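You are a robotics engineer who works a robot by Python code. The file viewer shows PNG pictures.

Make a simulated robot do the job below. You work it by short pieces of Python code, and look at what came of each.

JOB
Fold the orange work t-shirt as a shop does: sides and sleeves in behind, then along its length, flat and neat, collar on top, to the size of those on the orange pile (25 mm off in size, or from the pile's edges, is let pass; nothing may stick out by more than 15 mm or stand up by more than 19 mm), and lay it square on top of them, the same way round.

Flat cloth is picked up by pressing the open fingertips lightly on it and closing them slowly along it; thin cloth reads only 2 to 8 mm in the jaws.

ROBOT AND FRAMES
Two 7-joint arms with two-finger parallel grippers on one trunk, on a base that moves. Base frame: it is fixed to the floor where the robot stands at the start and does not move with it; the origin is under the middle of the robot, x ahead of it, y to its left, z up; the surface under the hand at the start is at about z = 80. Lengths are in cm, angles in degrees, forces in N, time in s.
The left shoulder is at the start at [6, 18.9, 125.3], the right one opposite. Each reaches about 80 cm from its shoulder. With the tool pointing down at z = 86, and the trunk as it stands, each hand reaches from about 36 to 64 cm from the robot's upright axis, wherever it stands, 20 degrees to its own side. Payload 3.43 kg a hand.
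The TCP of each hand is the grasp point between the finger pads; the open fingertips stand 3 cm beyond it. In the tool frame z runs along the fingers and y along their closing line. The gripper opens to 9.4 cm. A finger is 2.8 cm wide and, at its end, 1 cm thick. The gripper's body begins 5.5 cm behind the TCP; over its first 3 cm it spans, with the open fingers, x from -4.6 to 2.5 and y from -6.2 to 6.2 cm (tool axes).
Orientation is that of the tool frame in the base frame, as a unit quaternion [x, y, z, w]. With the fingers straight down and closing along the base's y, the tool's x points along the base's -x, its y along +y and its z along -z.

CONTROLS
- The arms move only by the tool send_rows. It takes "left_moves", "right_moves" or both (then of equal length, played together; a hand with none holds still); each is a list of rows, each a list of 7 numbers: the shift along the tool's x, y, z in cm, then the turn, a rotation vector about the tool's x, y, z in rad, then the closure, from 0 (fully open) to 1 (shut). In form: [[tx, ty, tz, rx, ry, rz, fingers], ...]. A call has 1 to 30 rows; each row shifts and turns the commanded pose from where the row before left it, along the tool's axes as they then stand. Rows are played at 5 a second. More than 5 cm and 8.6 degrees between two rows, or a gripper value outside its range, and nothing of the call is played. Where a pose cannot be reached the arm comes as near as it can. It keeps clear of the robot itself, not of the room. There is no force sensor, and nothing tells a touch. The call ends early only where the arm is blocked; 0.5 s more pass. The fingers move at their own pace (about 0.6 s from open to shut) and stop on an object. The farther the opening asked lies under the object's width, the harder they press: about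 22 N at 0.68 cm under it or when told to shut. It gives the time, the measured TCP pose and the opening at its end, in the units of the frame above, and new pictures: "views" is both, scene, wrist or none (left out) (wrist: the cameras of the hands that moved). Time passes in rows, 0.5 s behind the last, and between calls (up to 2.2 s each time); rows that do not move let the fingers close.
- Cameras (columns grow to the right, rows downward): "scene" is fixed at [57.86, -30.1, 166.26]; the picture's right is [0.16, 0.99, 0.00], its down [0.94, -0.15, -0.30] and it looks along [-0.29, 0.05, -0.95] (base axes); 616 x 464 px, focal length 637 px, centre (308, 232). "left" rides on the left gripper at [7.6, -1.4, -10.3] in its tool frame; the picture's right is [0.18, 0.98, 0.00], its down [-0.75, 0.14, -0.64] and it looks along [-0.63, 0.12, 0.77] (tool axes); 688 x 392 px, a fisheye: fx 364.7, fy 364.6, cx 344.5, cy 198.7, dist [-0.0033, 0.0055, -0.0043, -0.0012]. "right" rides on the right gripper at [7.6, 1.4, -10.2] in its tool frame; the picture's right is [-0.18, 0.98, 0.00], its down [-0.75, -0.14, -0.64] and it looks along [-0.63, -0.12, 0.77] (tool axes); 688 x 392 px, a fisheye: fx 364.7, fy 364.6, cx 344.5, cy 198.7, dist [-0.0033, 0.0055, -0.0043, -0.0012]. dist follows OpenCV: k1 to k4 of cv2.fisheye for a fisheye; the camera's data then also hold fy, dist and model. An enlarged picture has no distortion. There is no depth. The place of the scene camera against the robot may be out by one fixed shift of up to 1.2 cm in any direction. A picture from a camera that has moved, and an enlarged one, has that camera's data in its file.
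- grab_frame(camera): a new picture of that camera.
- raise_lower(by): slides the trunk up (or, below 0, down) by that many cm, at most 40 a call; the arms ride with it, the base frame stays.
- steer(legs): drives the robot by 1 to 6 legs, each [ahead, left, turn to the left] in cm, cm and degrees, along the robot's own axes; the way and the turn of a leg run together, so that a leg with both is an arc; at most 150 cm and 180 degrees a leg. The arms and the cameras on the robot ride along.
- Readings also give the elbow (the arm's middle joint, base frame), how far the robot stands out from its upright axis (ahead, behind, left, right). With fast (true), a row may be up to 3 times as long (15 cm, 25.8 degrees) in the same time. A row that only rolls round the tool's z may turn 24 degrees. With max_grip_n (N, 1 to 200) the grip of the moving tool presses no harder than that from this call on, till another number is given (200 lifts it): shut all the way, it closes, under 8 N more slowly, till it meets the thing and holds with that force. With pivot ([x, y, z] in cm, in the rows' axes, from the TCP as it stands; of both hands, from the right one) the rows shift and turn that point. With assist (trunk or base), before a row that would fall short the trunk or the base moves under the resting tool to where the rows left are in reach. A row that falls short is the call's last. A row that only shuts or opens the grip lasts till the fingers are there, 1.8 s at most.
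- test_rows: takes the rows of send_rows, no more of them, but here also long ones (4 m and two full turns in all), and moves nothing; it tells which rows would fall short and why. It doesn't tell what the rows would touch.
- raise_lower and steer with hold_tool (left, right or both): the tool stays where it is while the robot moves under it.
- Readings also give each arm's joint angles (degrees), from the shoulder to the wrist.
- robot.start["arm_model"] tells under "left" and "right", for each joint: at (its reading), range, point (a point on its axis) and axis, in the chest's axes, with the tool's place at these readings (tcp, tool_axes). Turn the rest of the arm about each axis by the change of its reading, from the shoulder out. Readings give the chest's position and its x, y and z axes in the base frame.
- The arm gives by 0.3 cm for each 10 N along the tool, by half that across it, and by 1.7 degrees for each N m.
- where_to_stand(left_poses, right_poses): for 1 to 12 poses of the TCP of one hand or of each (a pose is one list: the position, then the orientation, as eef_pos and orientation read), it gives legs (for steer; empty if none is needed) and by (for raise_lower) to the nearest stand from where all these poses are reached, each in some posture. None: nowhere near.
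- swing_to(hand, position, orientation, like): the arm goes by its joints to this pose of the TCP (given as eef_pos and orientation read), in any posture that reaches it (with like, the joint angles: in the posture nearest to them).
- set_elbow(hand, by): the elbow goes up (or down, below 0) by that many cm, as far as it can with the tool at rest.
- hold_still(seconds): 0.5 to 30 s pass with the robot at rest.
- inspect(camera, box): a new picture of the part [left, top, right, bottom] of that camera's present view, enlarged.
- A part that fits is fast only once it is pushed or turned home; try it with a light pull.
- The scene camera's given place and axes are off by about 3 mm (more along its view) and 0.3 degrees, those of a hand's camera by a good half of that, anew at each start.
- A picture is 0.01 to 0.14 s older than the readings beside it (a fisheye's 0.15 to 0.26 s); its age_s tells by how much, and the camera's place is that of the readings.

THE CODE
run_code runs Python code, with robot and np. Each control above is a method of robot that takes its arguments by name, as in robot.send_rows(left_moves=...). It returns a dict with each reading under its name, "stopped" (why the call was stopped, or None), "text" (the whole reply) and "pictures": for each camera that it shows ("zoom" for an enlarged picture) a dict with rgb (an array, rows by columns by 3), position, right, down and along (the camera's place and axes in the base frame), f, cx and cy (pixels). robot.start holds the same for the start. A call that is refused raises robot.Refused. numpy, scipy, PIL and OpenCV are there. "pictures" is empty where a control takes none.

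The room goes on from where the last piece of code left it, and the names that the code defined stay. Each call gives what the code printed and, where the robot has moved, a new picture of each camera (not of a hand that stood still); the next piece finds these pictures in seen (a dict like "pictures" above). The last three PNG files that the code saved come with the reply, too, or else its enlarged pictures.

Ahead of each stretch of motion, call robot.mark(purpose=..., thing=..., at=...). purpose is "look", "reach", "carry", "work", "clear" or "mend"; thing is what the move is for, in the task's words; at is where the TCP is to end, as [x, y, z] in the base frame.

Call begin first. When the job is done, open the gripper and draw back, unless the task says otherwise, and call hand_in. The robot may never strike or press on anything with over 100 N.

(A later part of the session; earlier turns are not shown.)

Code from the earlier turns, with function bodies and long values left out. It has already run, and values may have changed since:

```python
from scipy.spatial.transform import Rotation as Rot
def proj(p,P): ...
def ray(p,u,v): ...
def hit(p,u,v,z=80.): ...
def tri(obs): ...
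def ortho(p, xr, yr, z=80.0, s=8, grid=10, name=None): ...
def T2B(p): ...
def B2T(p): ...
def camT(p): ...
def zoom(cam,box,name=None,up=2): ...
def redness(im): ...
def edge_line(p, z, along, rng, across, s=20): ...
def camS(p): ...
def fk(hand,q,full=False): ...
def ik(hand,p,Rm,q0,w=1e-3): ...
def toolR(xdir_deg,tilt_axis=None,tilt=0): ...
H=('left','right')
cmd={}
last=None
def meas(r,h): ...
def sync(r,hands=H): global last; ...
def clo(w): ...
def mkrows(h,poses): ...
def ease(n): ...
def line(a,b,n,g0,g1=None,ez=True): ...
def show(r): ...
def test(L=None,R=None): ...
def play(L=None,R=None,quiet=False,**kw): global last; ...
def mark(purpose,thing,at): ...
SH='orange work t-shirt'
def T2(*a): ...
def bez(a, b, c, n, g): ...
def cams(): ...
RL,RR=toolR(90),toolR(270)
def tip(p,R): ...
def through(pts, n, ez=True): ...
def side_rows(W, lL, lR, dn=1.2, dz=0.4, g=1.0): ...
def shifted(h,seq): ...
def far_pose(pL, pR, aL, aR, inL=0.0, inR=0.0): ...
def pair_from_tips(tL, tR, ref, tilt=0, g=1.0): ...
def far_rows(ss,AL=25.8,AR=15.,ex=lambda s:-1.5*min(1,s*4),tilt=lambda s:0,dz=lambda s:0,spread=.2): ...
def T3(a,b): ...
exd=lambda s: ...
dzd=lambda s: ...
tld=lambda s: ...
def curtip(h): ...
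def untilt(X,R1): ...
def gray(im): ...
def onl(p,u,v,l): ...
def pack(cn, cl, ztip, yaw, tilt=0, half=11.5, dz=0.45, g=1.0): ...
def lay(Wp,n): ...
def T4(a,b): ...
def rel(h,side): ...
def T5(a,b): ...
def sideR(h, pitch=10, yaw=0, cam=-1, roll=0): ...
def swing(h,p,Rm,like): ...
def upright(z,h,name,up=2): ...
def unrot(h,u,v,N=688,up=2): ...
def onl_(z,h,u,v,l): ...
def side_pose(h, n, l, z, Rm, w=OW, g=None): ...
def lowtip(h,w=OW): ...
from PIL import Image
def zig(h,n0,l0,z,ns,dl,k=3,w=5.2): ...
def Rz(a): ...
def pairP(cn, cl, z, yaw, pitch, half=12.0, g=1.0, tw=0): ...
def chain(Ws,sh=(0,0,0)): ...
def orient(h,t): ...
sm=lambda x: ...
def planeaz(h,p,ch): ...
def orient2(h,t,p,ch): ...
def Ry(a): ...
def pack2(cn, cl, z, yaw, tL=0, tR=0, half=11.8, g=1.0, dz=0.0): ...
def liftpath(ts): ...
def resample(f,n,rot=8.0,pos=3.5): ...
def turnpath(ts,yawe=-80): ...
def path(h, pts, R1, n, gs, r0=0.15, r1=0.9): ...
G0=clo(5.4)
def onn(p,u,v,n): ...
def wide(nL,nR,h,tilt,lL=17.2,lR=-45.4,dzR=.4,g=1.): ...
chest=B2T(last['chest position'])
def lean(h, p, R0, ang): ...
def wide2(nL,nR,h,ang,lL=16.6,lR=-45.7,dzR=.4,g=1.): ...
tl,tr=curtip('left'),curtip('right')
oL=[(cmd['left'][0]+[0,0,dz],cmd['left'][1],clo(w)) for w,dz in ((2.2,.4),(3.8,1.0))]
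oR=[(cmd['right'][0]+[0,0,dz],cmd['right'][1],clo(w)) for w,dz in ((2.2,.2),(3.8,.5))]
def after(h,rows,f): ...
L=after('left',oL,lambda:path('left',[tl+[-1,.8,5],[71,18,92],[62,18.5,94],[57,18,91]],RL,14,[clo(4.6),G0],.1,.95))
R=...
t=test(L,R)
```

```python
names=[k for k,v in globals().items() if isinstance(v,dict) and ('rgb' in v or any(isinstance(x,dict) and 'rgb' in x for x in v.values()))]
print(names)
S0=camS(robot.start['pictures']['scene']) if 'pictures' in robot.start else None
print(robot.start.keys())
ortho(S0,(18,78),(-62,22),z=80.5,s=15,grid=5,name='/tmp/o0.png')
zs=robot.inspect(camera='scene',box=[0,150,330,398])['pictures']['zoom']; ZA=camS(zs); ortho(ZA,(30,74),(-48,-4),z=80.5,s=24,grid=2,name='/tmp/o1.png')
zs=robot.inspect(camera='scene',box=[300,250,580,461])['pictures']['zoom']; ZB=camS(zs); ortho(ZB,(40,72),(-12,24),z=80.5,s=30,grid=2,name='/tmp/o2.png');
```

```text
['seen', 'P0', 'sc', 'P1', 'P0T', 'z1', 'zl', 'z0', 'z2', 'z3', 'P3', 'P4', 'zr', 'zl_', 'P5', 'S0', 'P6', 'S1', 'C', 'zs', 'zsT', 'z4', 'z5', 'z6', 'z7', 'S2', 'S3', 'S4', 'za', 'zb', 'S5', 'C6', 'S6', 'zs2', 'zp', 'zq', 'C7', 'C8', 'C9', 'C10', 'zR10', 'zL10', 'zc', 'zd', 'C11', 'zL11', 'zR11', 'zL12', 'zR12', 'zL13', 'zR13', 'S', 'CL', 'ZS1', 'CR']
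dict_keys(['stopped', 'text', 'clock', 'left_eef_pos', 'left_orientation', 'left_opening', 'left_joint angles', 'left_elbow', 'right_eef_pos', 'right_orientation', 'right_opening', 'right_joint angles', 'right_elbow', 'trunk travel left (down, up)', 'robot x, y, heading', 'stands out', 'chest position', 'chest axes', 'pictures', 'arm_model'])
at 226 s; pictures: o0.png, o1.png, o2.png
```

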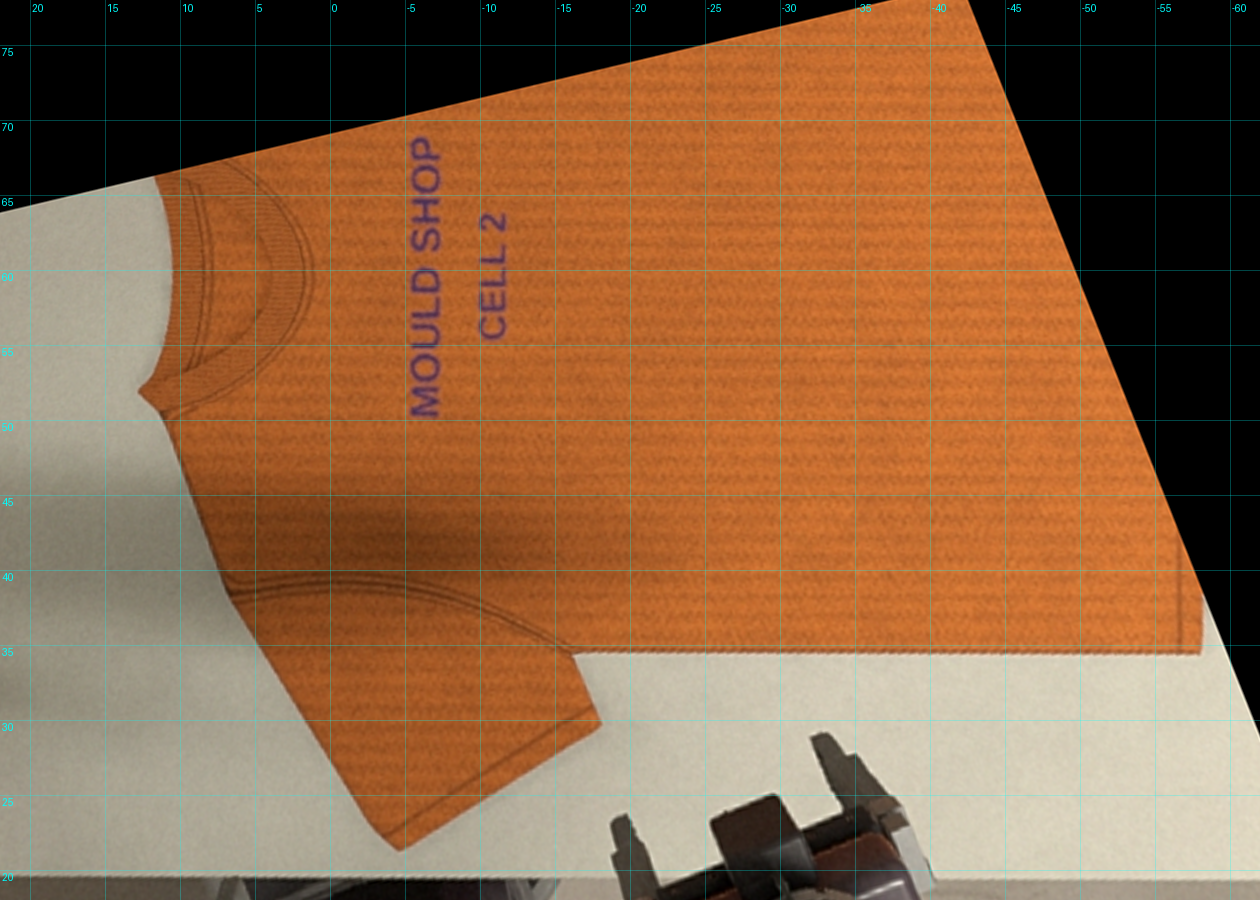

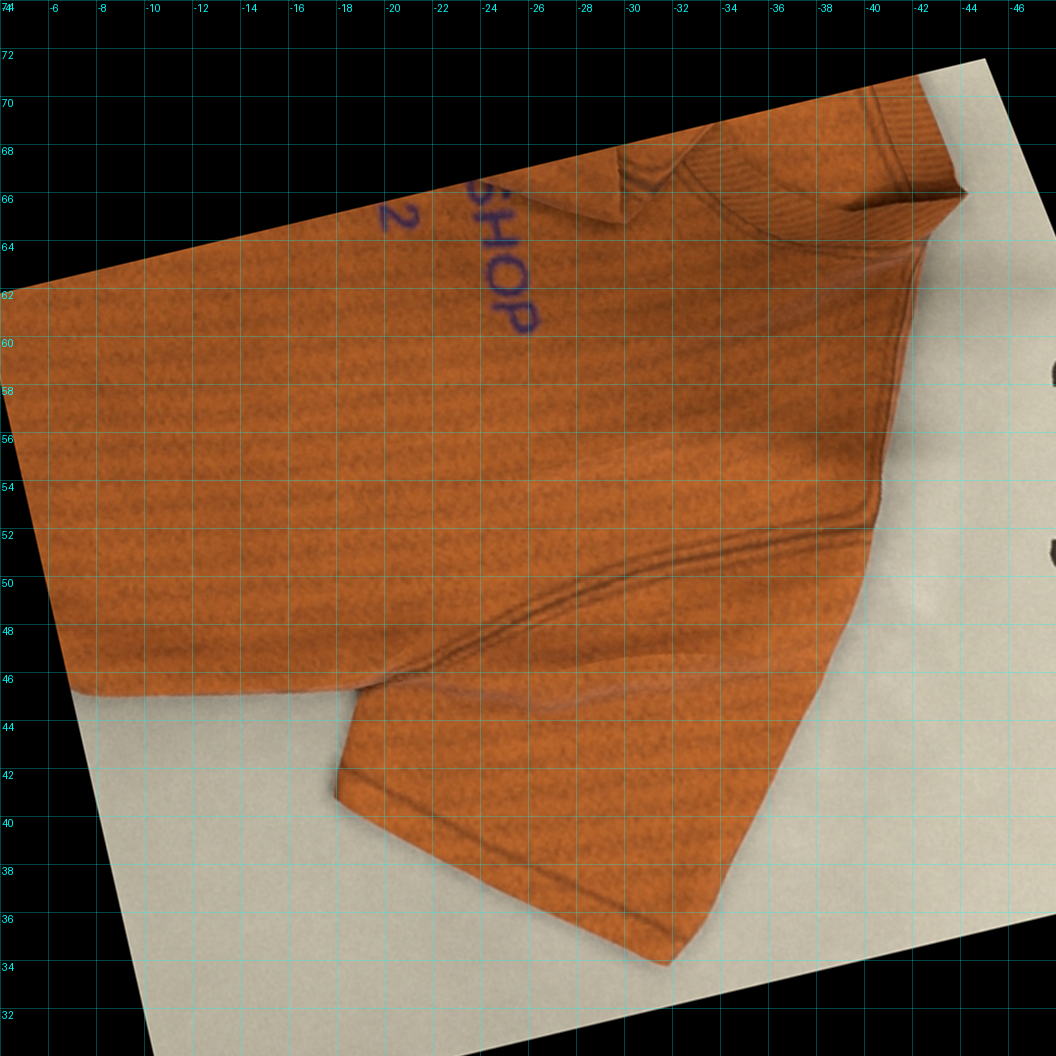

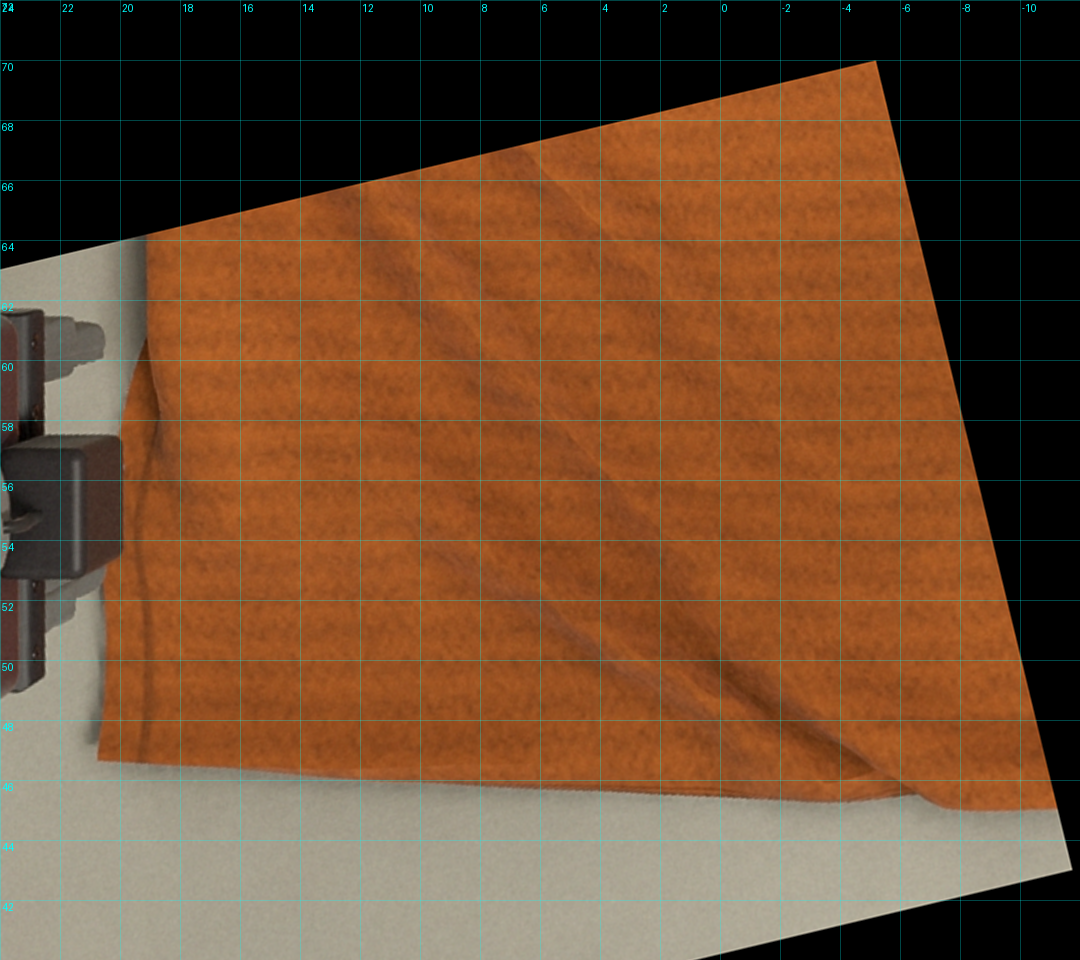

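```python
G3=clo(4.6)
sync(last)
RLa,RRa=toolR(87),toolR(281)
L=bez(cmd['left'],([56.55,15.3,83.25],RLa),[56.55,15.3,89],10,G3)
R=bez(cmd['right'],([58.7,-38.4,83.65],RRa),[58.7,-38.4,89.5],10,G3)
t=test(L,R);print(t)
if t.startswith('every'):
    mark('reach',SH,R[-1][0])
    r=play(L,R)
    zl=zoom('left',[120,0,520,230],'/tmp/z1.png',1); zr=zoom('right',[120,0,560,230],'/tmp/z2.png',1)
    C={k:camT(robot.grab_frame(camera=k)['pictures'][k]) for k in H}
    a=ortho(C['left'],(42,68),(6,24),z=80.5,s=32,grid=2); b=ortho(C['right'],(44,70),(-48,-30),z=80.9,s=32,grid=2)
    Image.fromarray(np.hstack([a,b])).save('/tmp/o2.png')
```

```text
every row is in reach
left pos [56.54 15.26 83.5 ] err [-0.01 -0.04  0.25] rot err [0.1 0.1 0.4] open 4.62 q [13.8, 76.6, 13.4, 59.6, 0.0, 30.5, -106.0]
right pos [ 58.76 -38.38  84.06] err [0.06 0.02 0.41] rot err [-0.1  0.2 -0.4] open 4.56 q [5.1, 77.3, 14.9, 53.1, -0.2, 34.8, -106.0]
stopped None clock 228.9 chest [  3.7 -14.7 125.4]
at 229 s; pictures: scene, right, left, z1.png, z2.png, o2.png
```

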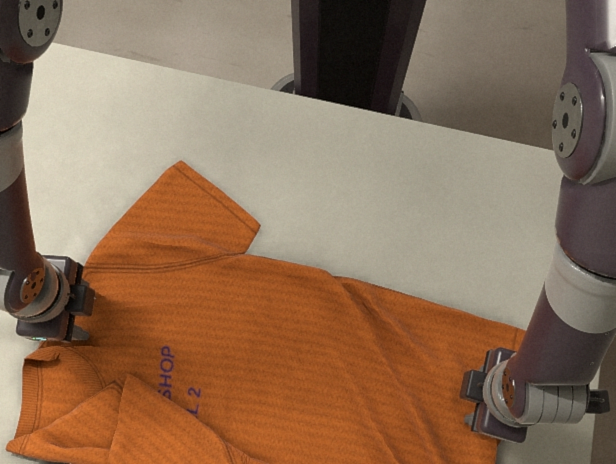

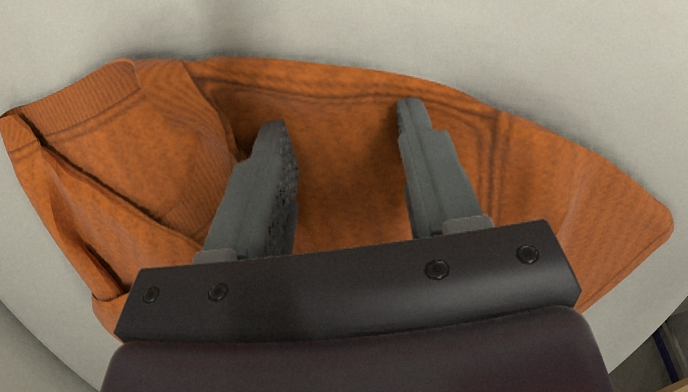

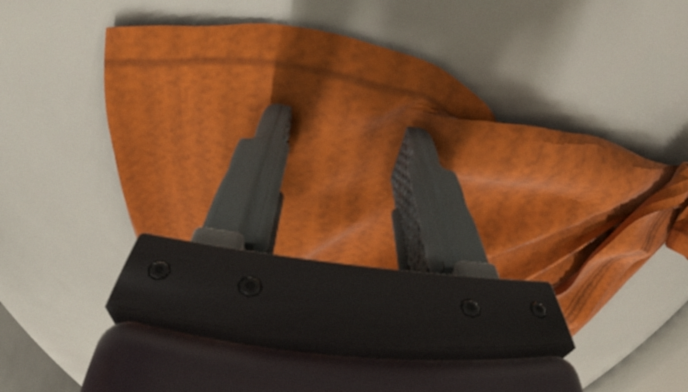

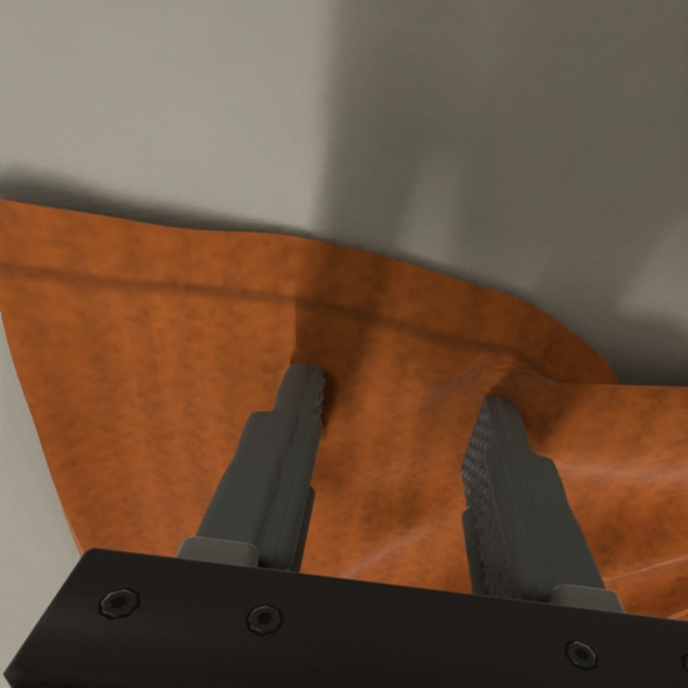

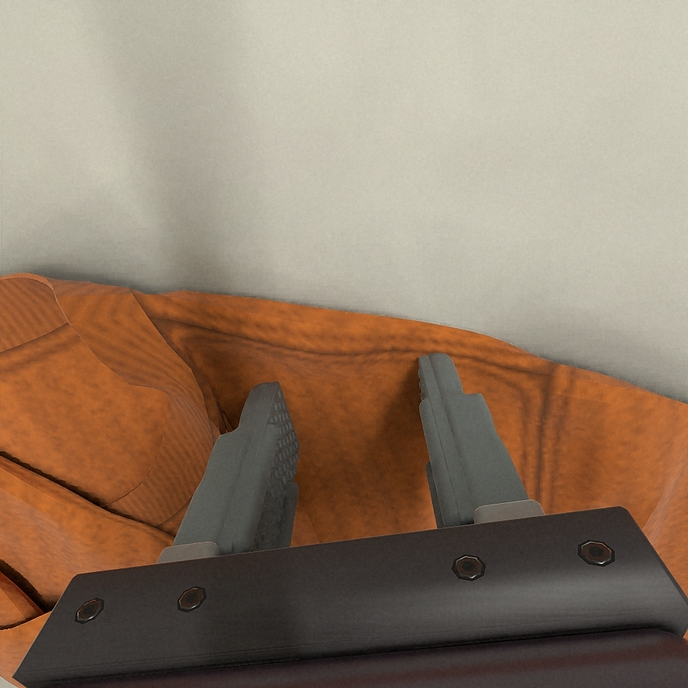

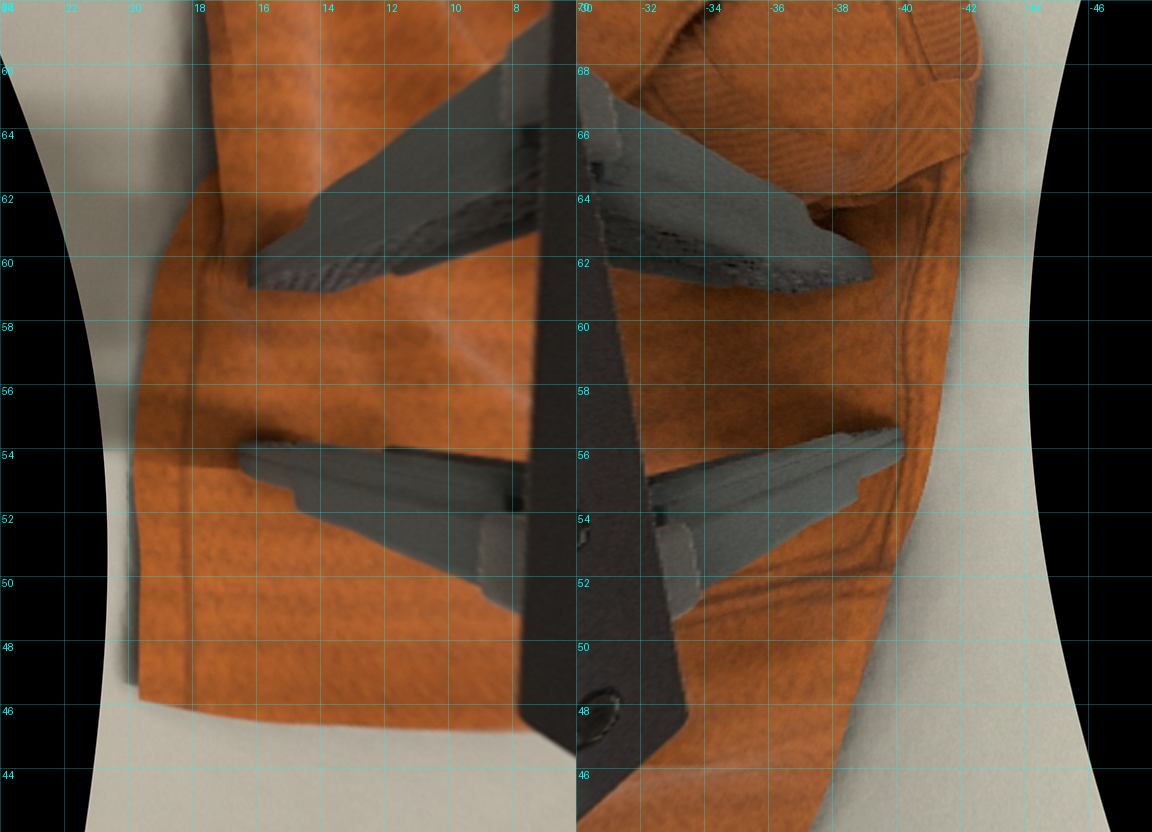

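```python
ws=[4.1,3.6,3.1,2.6,2.1,1.6,1.1,0.6,0,0]
r=play(shifted('left',[([0,0,0],w) for w in ws]),shifted('right',[([0,0,.12],w) for w in ws]))
zl=zoom('left',[200,0,500,200],'/tmp/z1.png',1); zr=zoom('right',[200,0,500,200],'/tmp/z2.png',1)
chest=B2T(last['chest position'])
tl,tr=curtip('left'),curtip('right'); print(tl,tr)
LC=-14.5; HS=29.1
def wide3(n,h,ang,lc=LC,hs=HS,dn=0,dzR=.5,g=1.,yl=0,yr=0):
    a=np.array([n-dn/2,lc+hs,80+h]); b=np.array([n+dn/2,lc-hs,80+h+dzR]); d=a-b; M=Rz(np.degrees(np.arctan2(-d[0],d[1])))
    return (*tip(a,lean('left',a,M@Rz(yl)@RL,ang)),g),(*tip(b,lean('right',b,M@Rz(yr)@RR,ang)),g)
for nmax,amax in ((84,80),(82,72),(80,65)):
    Ws=[[59,6,5],[64,18,22],[70,30,40],[76,42,58],[nmax,54,amax],[72,43,55],[62,33,35],[55,25,20],[45,16,5],[36,8,0],[28,1.4,0],[26,1.4,0]]
    LR=[wide3(*w) for w in Ws]; print(nmax,test([a for a,b in LR],[b for a,b in LR])[:700])
```

```text
left pos [56.52 15.28 83.5 ] err [-0.03 -0.02  0.25] rot err [-0.3 -0.1  0.2] open 0.81 q [14.0, 76.3, 13.6, 59.8, 0.5, 30.2, -106.8]
right pos [ 58.76 -38.41  84.07] err [ 0.06 -0.01  0.3 ] rot err [ 0.1 -0.1 -0.1] open 0.66 q [5.2, 76.8, 15.2, 53.5, 0.2, 34.2, -106.7]
stopped None clock 237.3 chest [  3.8 -14.7 125.4]
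[56.55 15.3  80.25] [ 58.7  -38.4   80.77]
84 every row is in reach
82 every row is in reach
80 every row is in reach
at 237 s; pictures: scene, right, left, z1.png, z2.png
```

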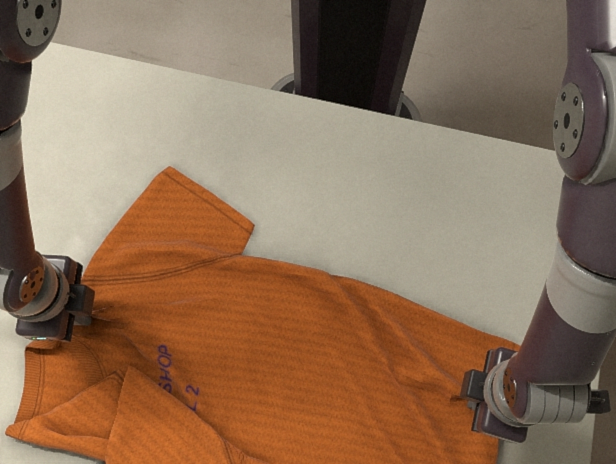

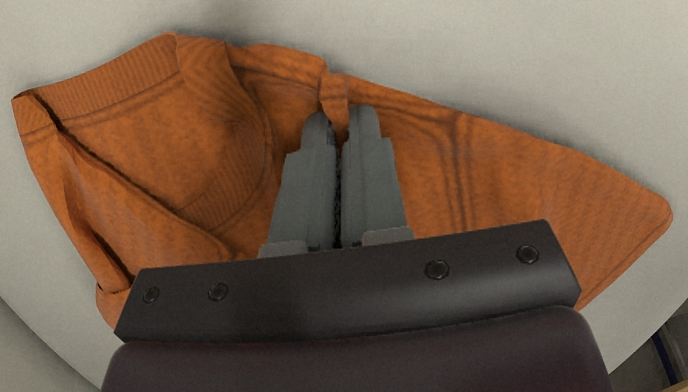

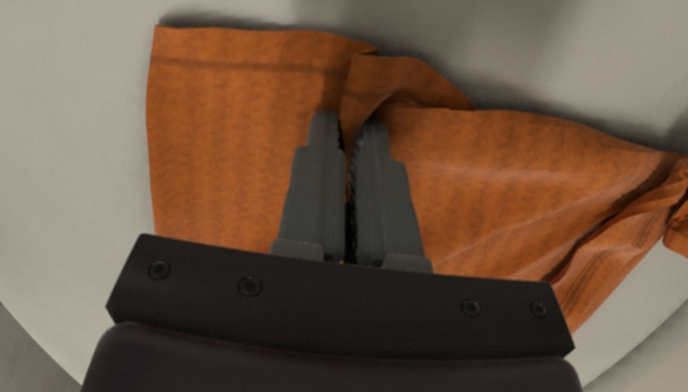

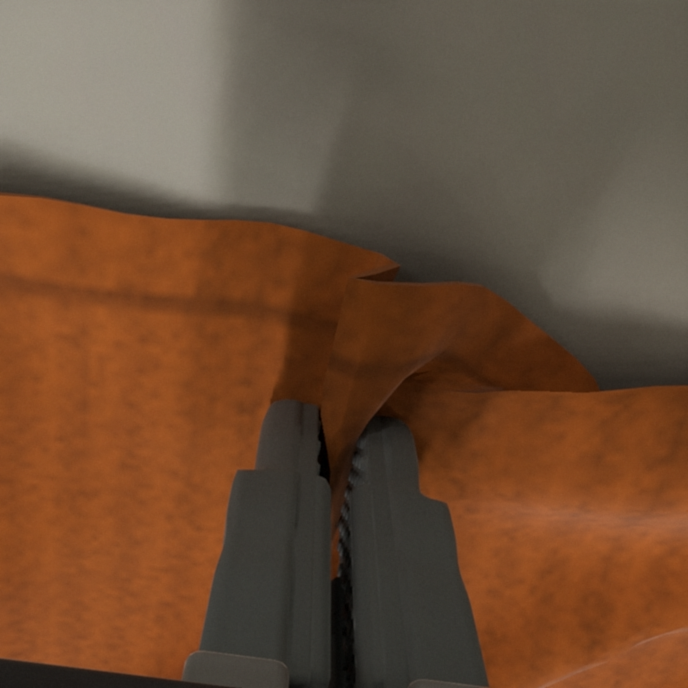

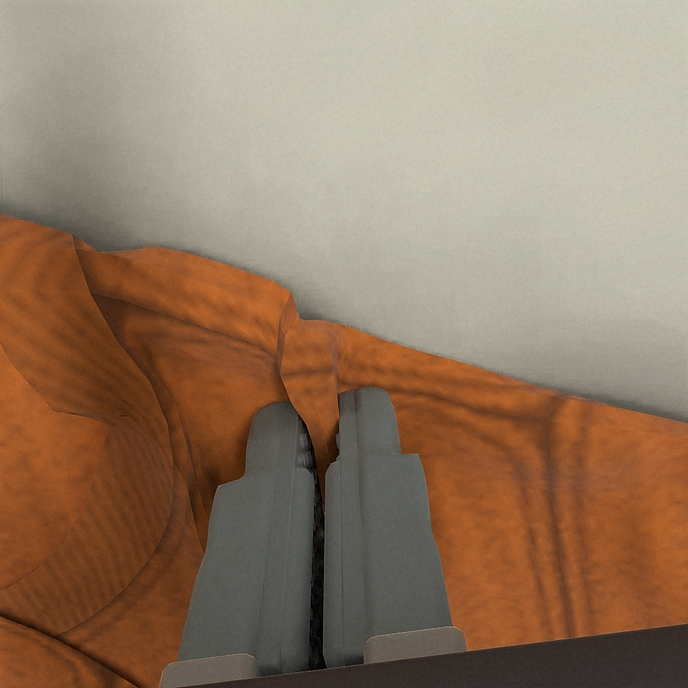

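```python
W=through([[57.6,.25,0,-11.55,26.85,2.15,-5.3,8.7],[58.3,4,2,-11.8,27.6,1.8,-4,6],[61,12,14,-12.5,28.4,1,-1,2],[66,23,30,-13.5,28.7,.3,0,0],[73,37,52,-14.3,28.7,0,0,0],[79,48,68,-14.5,28.7,0,0,0],[83,54.5,76,-14.5,28.7,0,0,0]],28)
def rowsW(W):
    LR=[wide3(w[0],w[1],w[2],lc=w[3],hs=w[4],dn=w[5],yl=w[6],yr=w[7]) for w in W]; return [a for a,b in LR],[b for a,b in LR]
def thr2(pts,n,ez=True):
    from scipy.interpolate import PchipInterpolator
    pts=np.array(pts,float); d=np.r_[0,np.cumsum(np.maximum(np.linalg.norm(np.diff(pts[:,:2],axis=0),axis=1),.3))]
    return PchipInterpolator(d/d[-1],pts)(ease(n) if ez else np.arange(1,n+1)/n)
W=thr2([[57.6,.25,0,-11.55,26.85,2.15,-5.3,8.7],[58.3,4,2,-11.8,27.6,1.8,-4,6],[61,12,14,-12.5,28.4,1,-1,2],[66,23,30,-13.5,28.7,.3,0,0],[73,37,52,-14.3,28.7,0,0,0],[79,48,68,-14.5,28.7,0,0,0],[83,54.5,76,-14.5,28.7,0,0,0]],28)
L,R=rowsW(W)
print(np.round(mkrows('left',L)[0],2),np.round(mkrows('right',R)[0],2))
t=test(L,R);print(t)
if t.startswith('every'):
    mark('work',SH+': fold the near side and sleeve in behind',R[-1][0])
    r=play(L,R)
```

```text
[ 0.2   0.18 -1.18 -0.01  0.   -0.    1.  ] [ 0.35 -0.02 -1.16  0.01  0.    0.02  1.  ]
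every row is in reach
left pos [ 80.12  13.98 135.2 ] err [ 0.    0.17 -0.03] rot err [-0.2  0.2  0. ] open 0.36 q [8.6, 29.3, 35.7, 37.5, 17.4, 1.6, -115.0]
right pos [ 80.19 -42.83 135.66] err [ 0.07 -0.01 -0.07] rot err [-0.   0.2 -0.2] open 0.36 q [6.9, 41.0, 5.2, 61.8, 2.7, -3.8, -100.1]
stopped None clock 244.2 chest [  4.  -14.7 125.4]
at 244 s; pictures: scene, right, left
```

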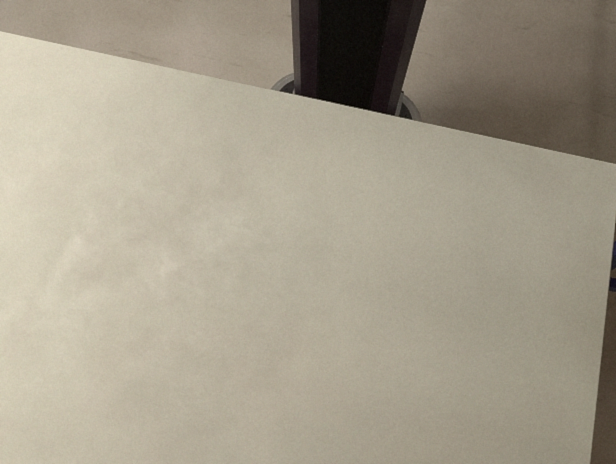

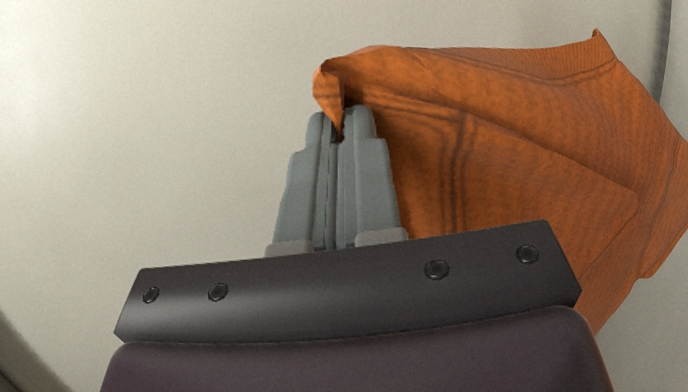

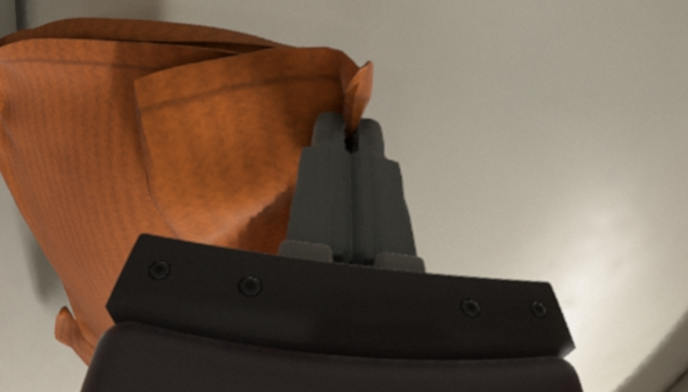

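```python
zl=zoom('left',[0,0,392,392]); upright(zl,'left','/tmp/z1.png')
zr=zoom('right',[296,0,688,392]); upright(zr,'right','/tmp/z2.png')
```

```text
at 245 s; pictures: z1.png, z2.png
```

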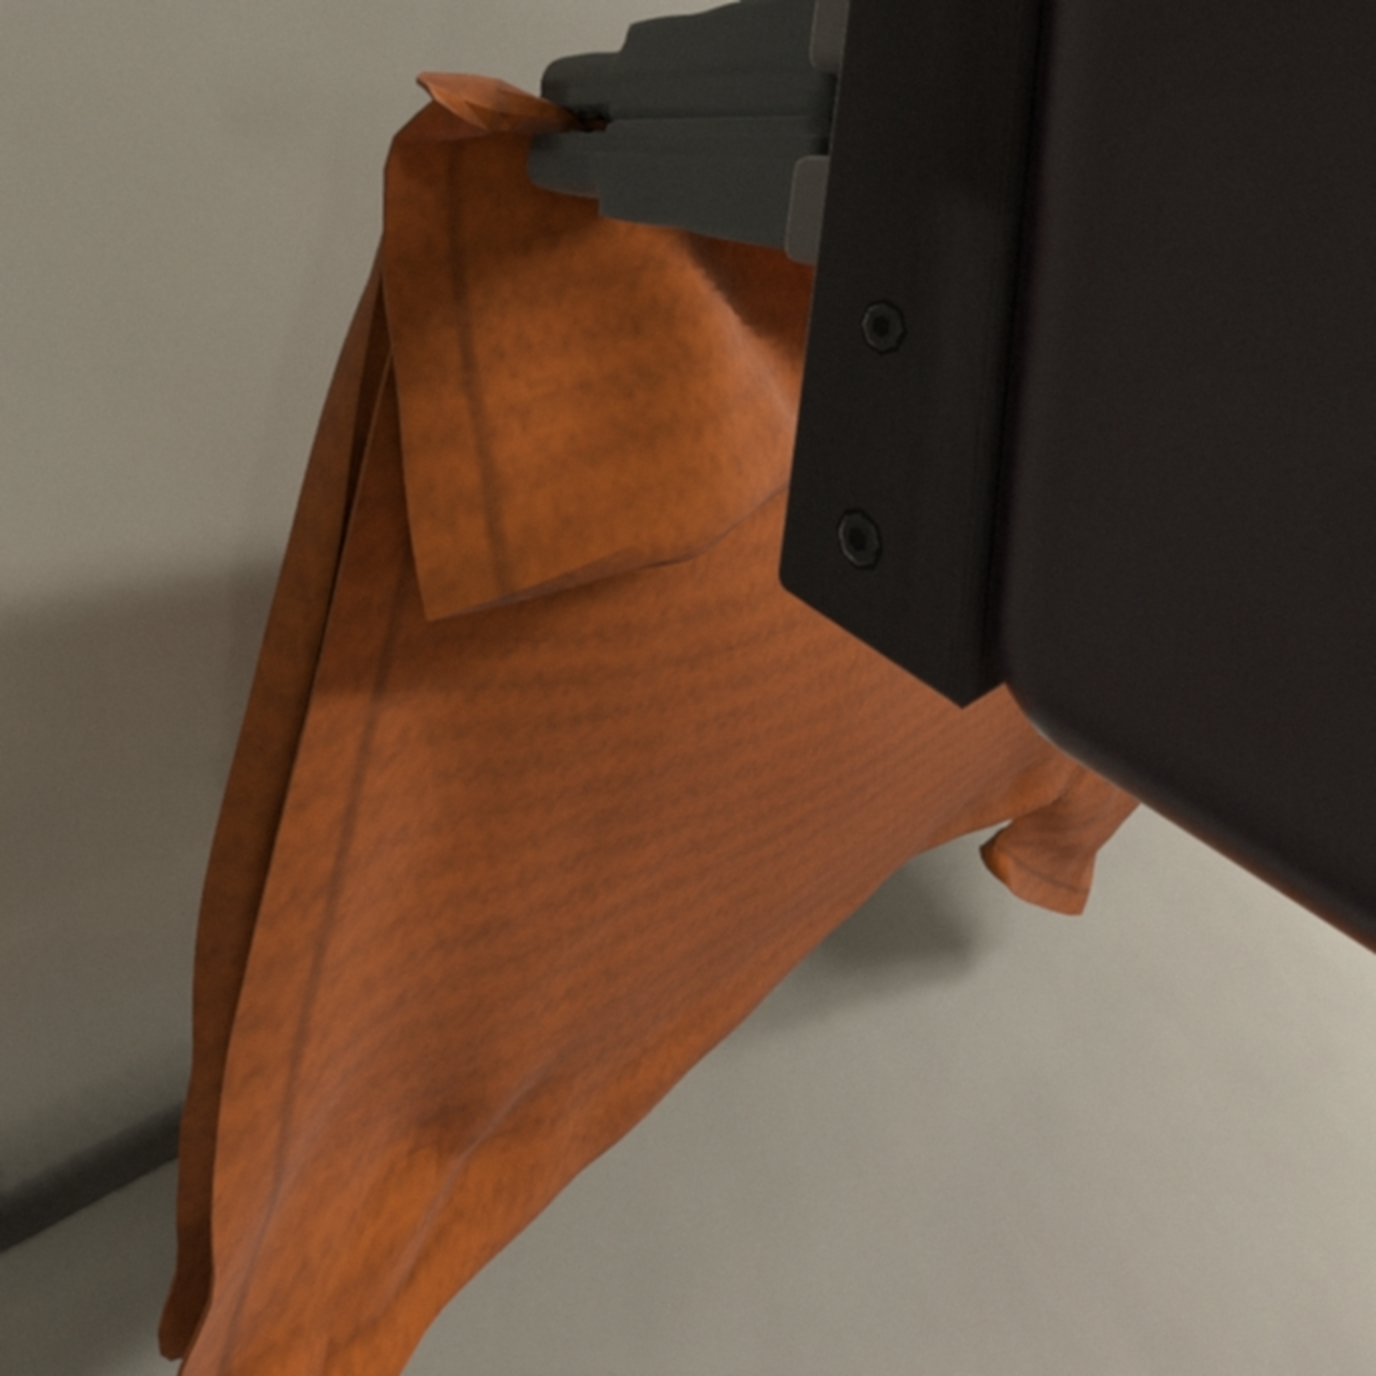

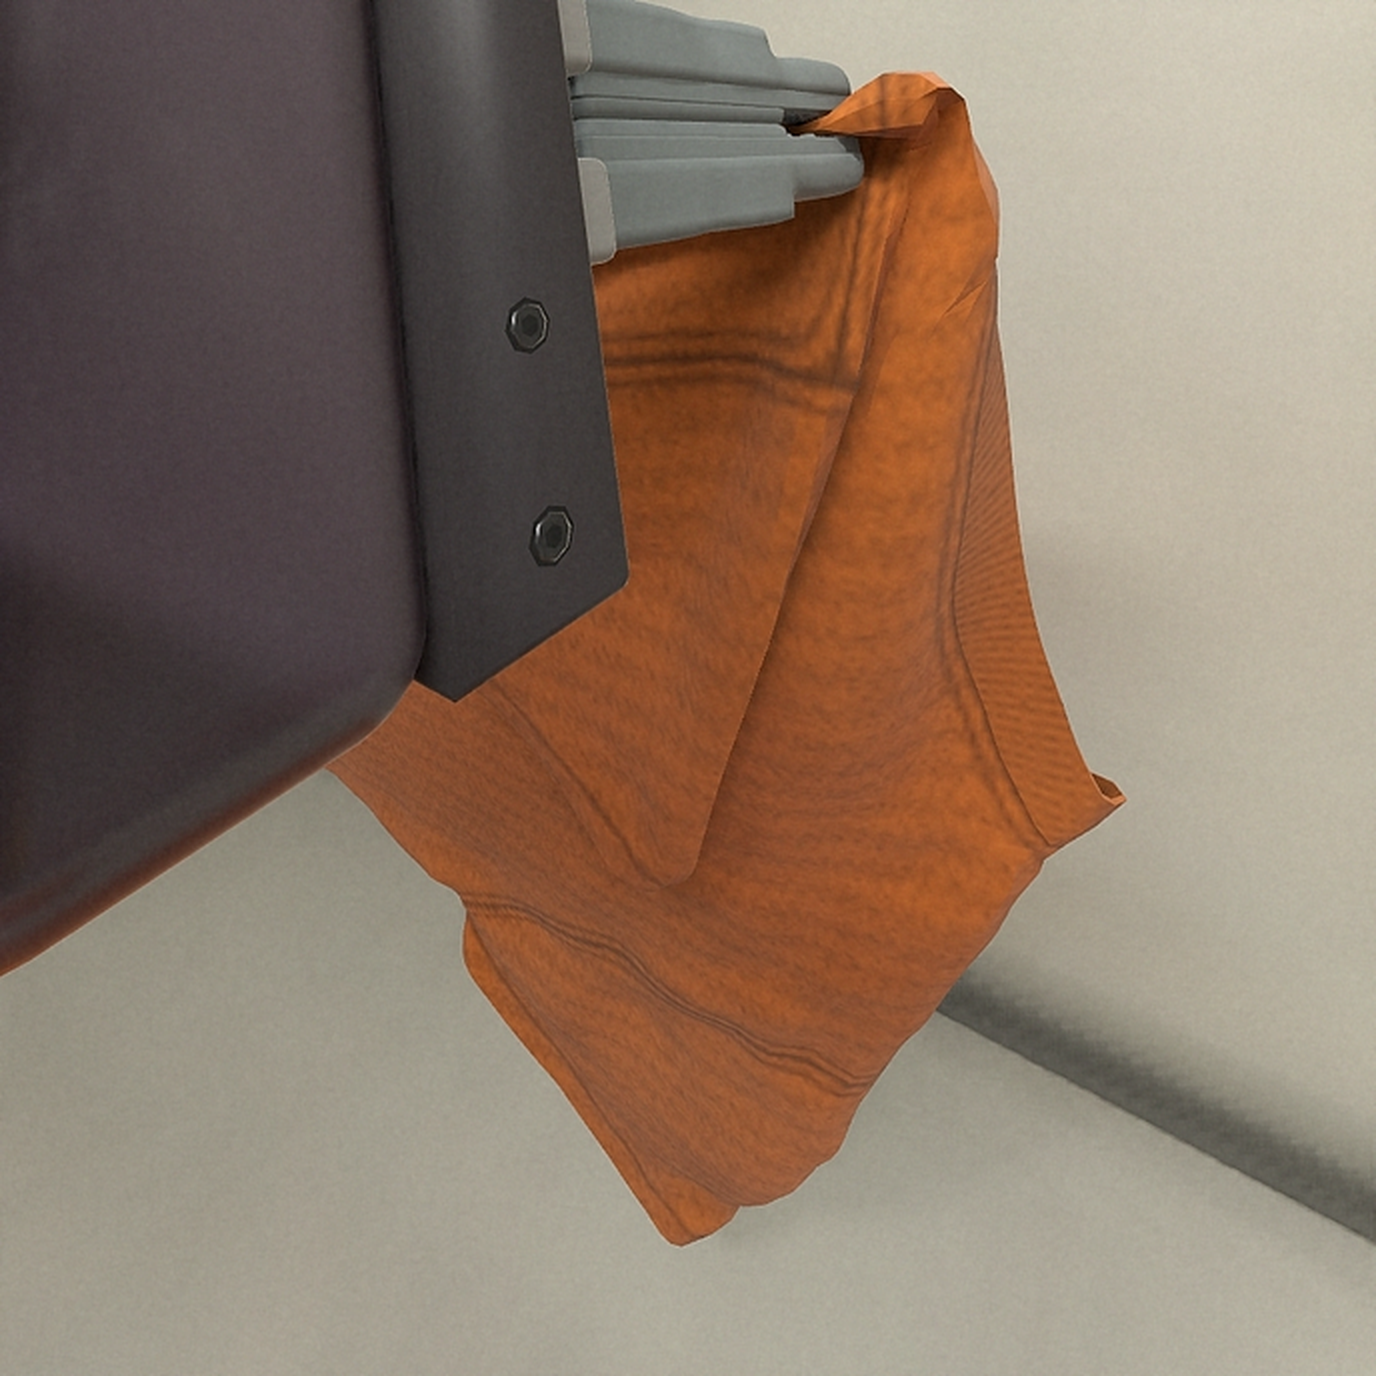

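```python
Wall=[[83,54.5,76,-14.5,28.7,0,0,0],[81.5,51,72,-14.4,29.1,0,0,0],[75,45,58,-14.2,29.2,0,0,0],[64.5,34.5,36,-14,29.2,0,0,0],[54,24,17,-13.8,29.2,0,0,0],[43,14,4,-13.6,29.2,0,0,0],[33,6,0,-13.5,29.2,0,0,0],[26,1.4,0,-13.5,29.2,0,0,0]]
L,R=rowsW(thr2(Wall,30))
t=test(L,R);print(t)
L,R=rowsW(thr2(Wall[:4]+[[57,27,22,-13.85,29.2,0,0,0]],19))
if t.startswith('every'):
    mark('work',SH+': fold the near side and sleeve in behind',[26,-42.7,85])
    r=play(L,R)
    zl=zoom('left',[0,0,420,300],'/tmp/z1.png',1); zr=zoom('right',[268,0,688,300],'/tmp/z2.png',1)
```

```text
every row is in reach
left pos [ 55.81  15.17 109.69] err [-0.1   0.08 -0.09] rot err [-0.1 -0.1 -0.1] open 0.36 q [14.1, 18.3, 34.6, 88.2, 1.3, 16.8, -104.9]
right pos [ 55.87 -42.77 110.32] err [-0.03  0.06  0.04] rot err [ 0.  -0.1 -0.3] open 0.33 q [10.7, 21.1, 27.2, 93.5, -0.6, 16.0, -100.3]
stopped None clock 250.1 chest [  3.8 -14.7 125.7]
at 251 s; pictures: scene, right, left, z1.png, z2.png
```

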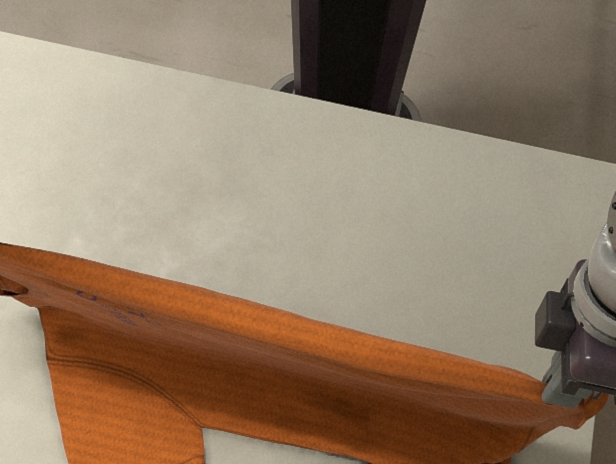

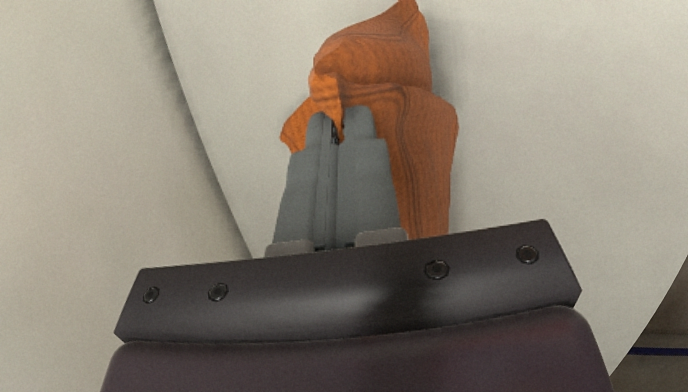

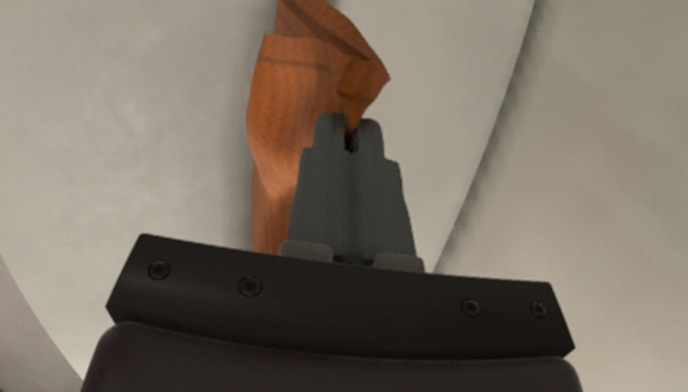

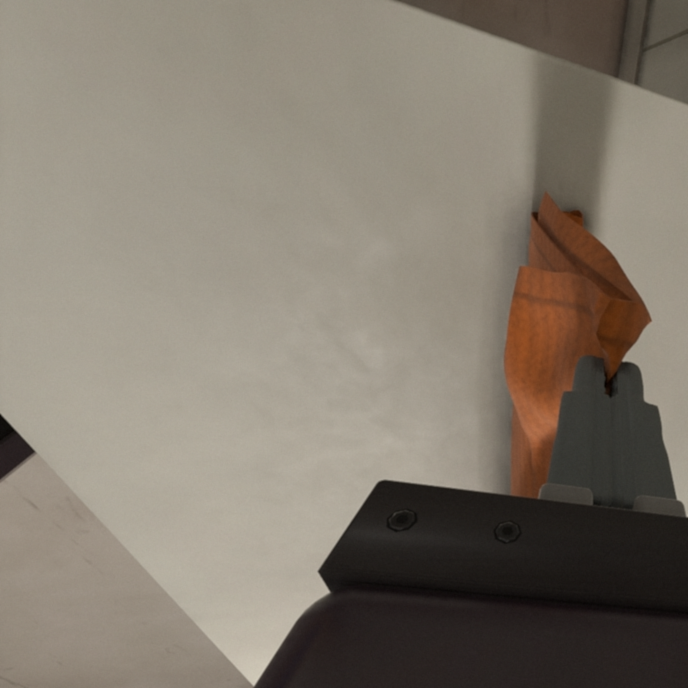

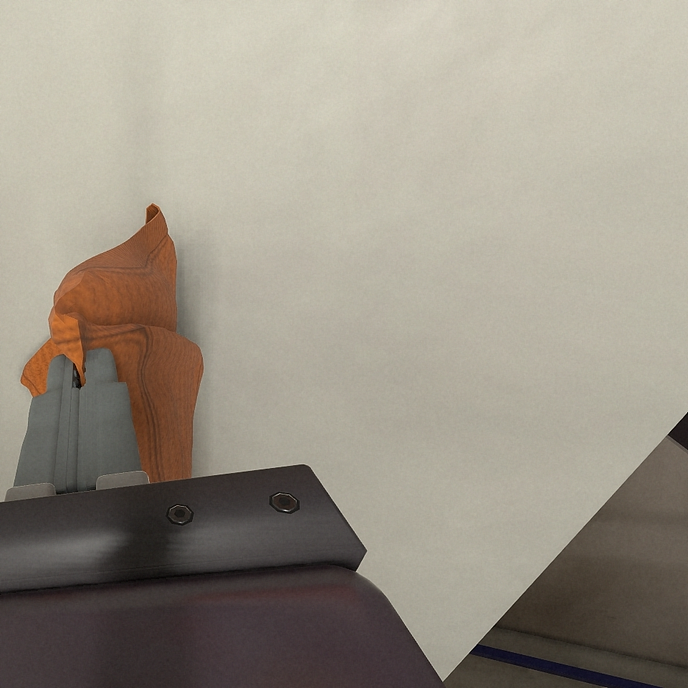

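```python
print('sleeve tip',onl(zr,200,355,-32),hit(zr,200,355,86).round(1), 'panel/collar',onl(zr,155,207,-49))
print('hem flap corner',onl(zl,520,268,19.5),'far hem corner',hit(zl,580,213,80.5).round(1),hit(zl,533,213,80.5).round(1))
C=cams(); print('far underarm',hit(C['scene'],203,428,80.5).round(1),'far shoulder pt',hit(C['scene'],47,360,80.5).round(1))
z=zoom('right',[330,60,510,240],'/tmp/z2.png',2)
```

```text
sleeve tip [ 56.1 -32.   80.3] [ 55.3 -34.6  86. ] panel/collar [ 52.8 -49.  110.8]
hem flap corner [ 53.3  19.5 106.7] far hem corner [64.4 19.8 80.5] [59.9 19.2 80.5]
far underarm [ 69.  -18.2  80.5] far shoulder pt [ 65.5 -40.8  80.5]
at 252 s; pictures: z2.png
```

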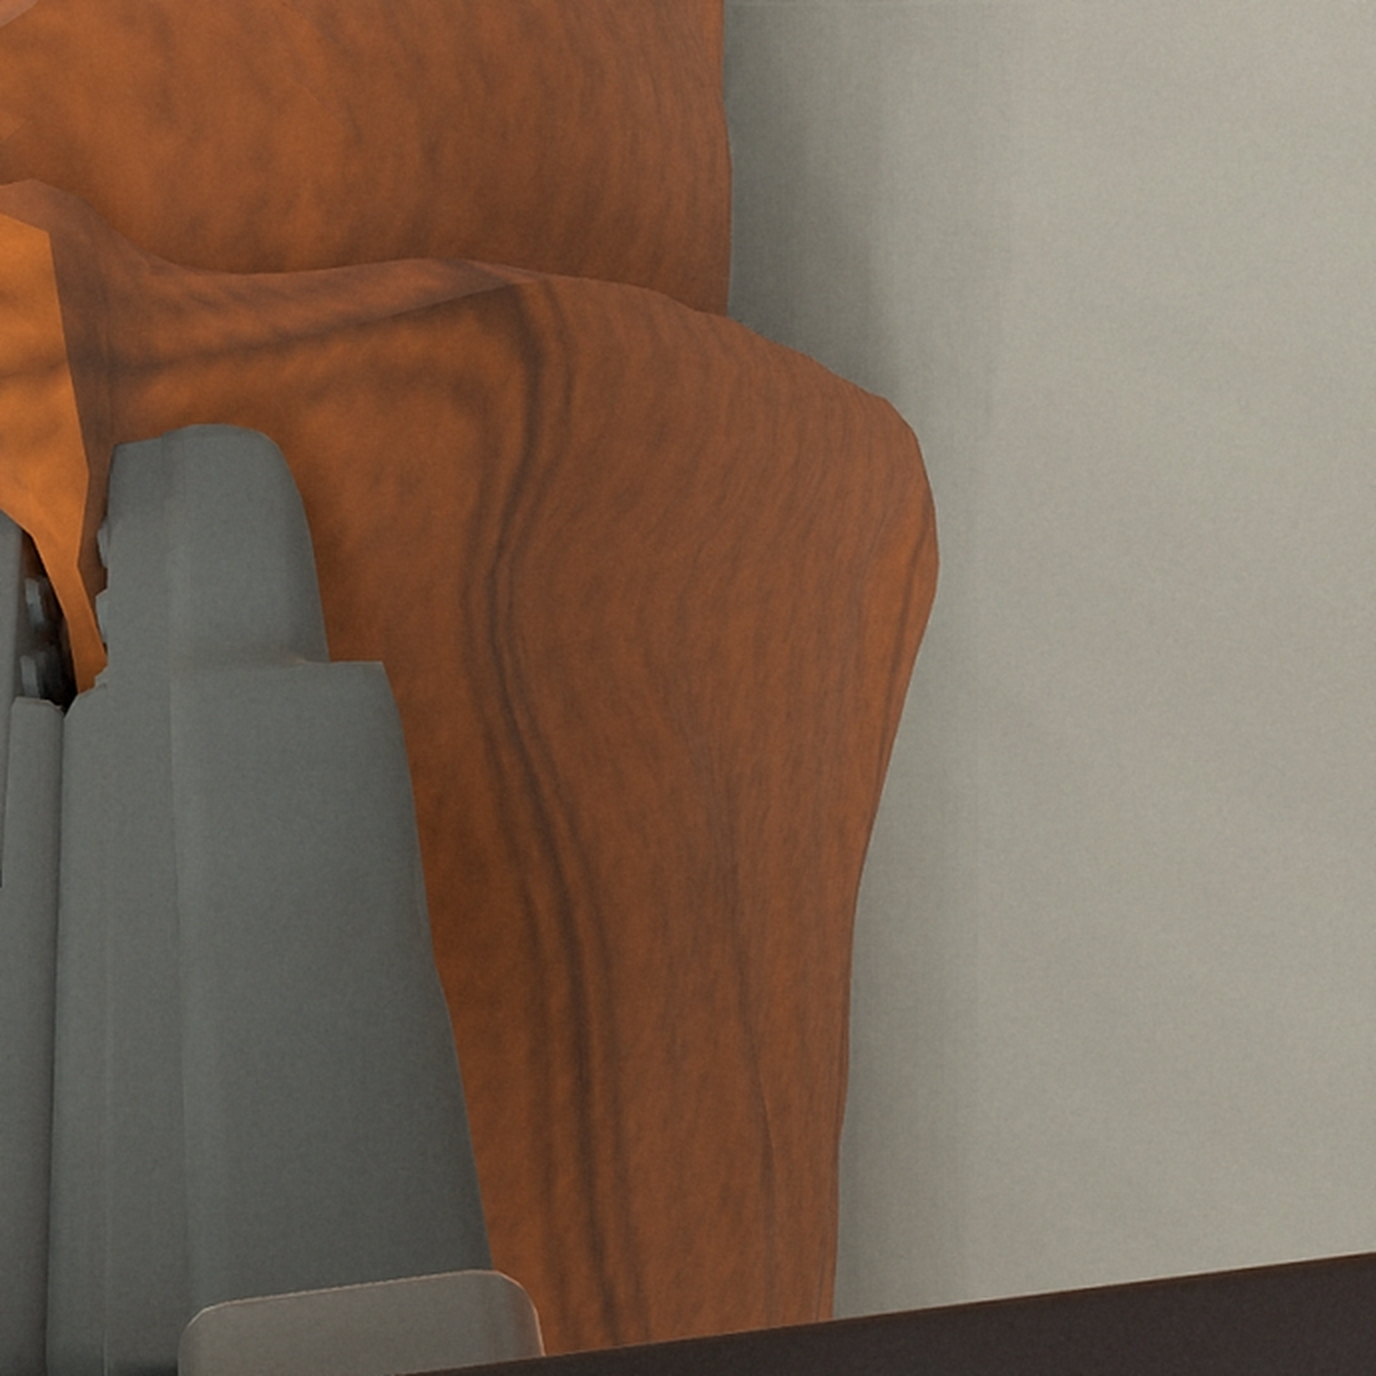

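```python
Wt=[[57,27,22,-13.85,29.2,0,0,0],[52.5,21.5,14,-13.8,29.2,0,0,0],[46.5,17.3,7,-13.7,29.2,0,0,0],[39.5,11.3,2,-13.6,29.2,0,0,0],[32,5.5,0,-13.5,29.2,0,0,0],[26,1.4,0,-13.5,29.2,0,0,0]]
L,R=rowsW(thr2(Wt,22))
t=test(L,R);print(t)
if t.startswith('every'):
    r=play(L,R)
    S=camS(robot.grab_frame(camera='scene')['pictures']['scene']); ortho(S,(18,76),(-58,26),z=80.8,s=15,grid=5,name='/tmp/o.png')
```

```text
every row is in reach
left pos [25.89 15.63 84.35] err [-0.11 -0.07 -0.05] rot err [-0.2 -0.1  0. ] open 0.36 q [36.4, 37.0, 65.7, 94.2, -0.9, -16.9, -125.1]
right pos [ 25.97 -42.6   85.01] err [-0.03  0.1   0.11] rot err [-0.1  0.3  0. ] open 0.33 q [28.0, 42.4, 56.1, 103.9, 0.5, -22.3, -118.9]
stopped None clock 257.9 chest [  3.8 -14.7 125.9]
at 258 s; pictures: scene, right, left, o.png
```

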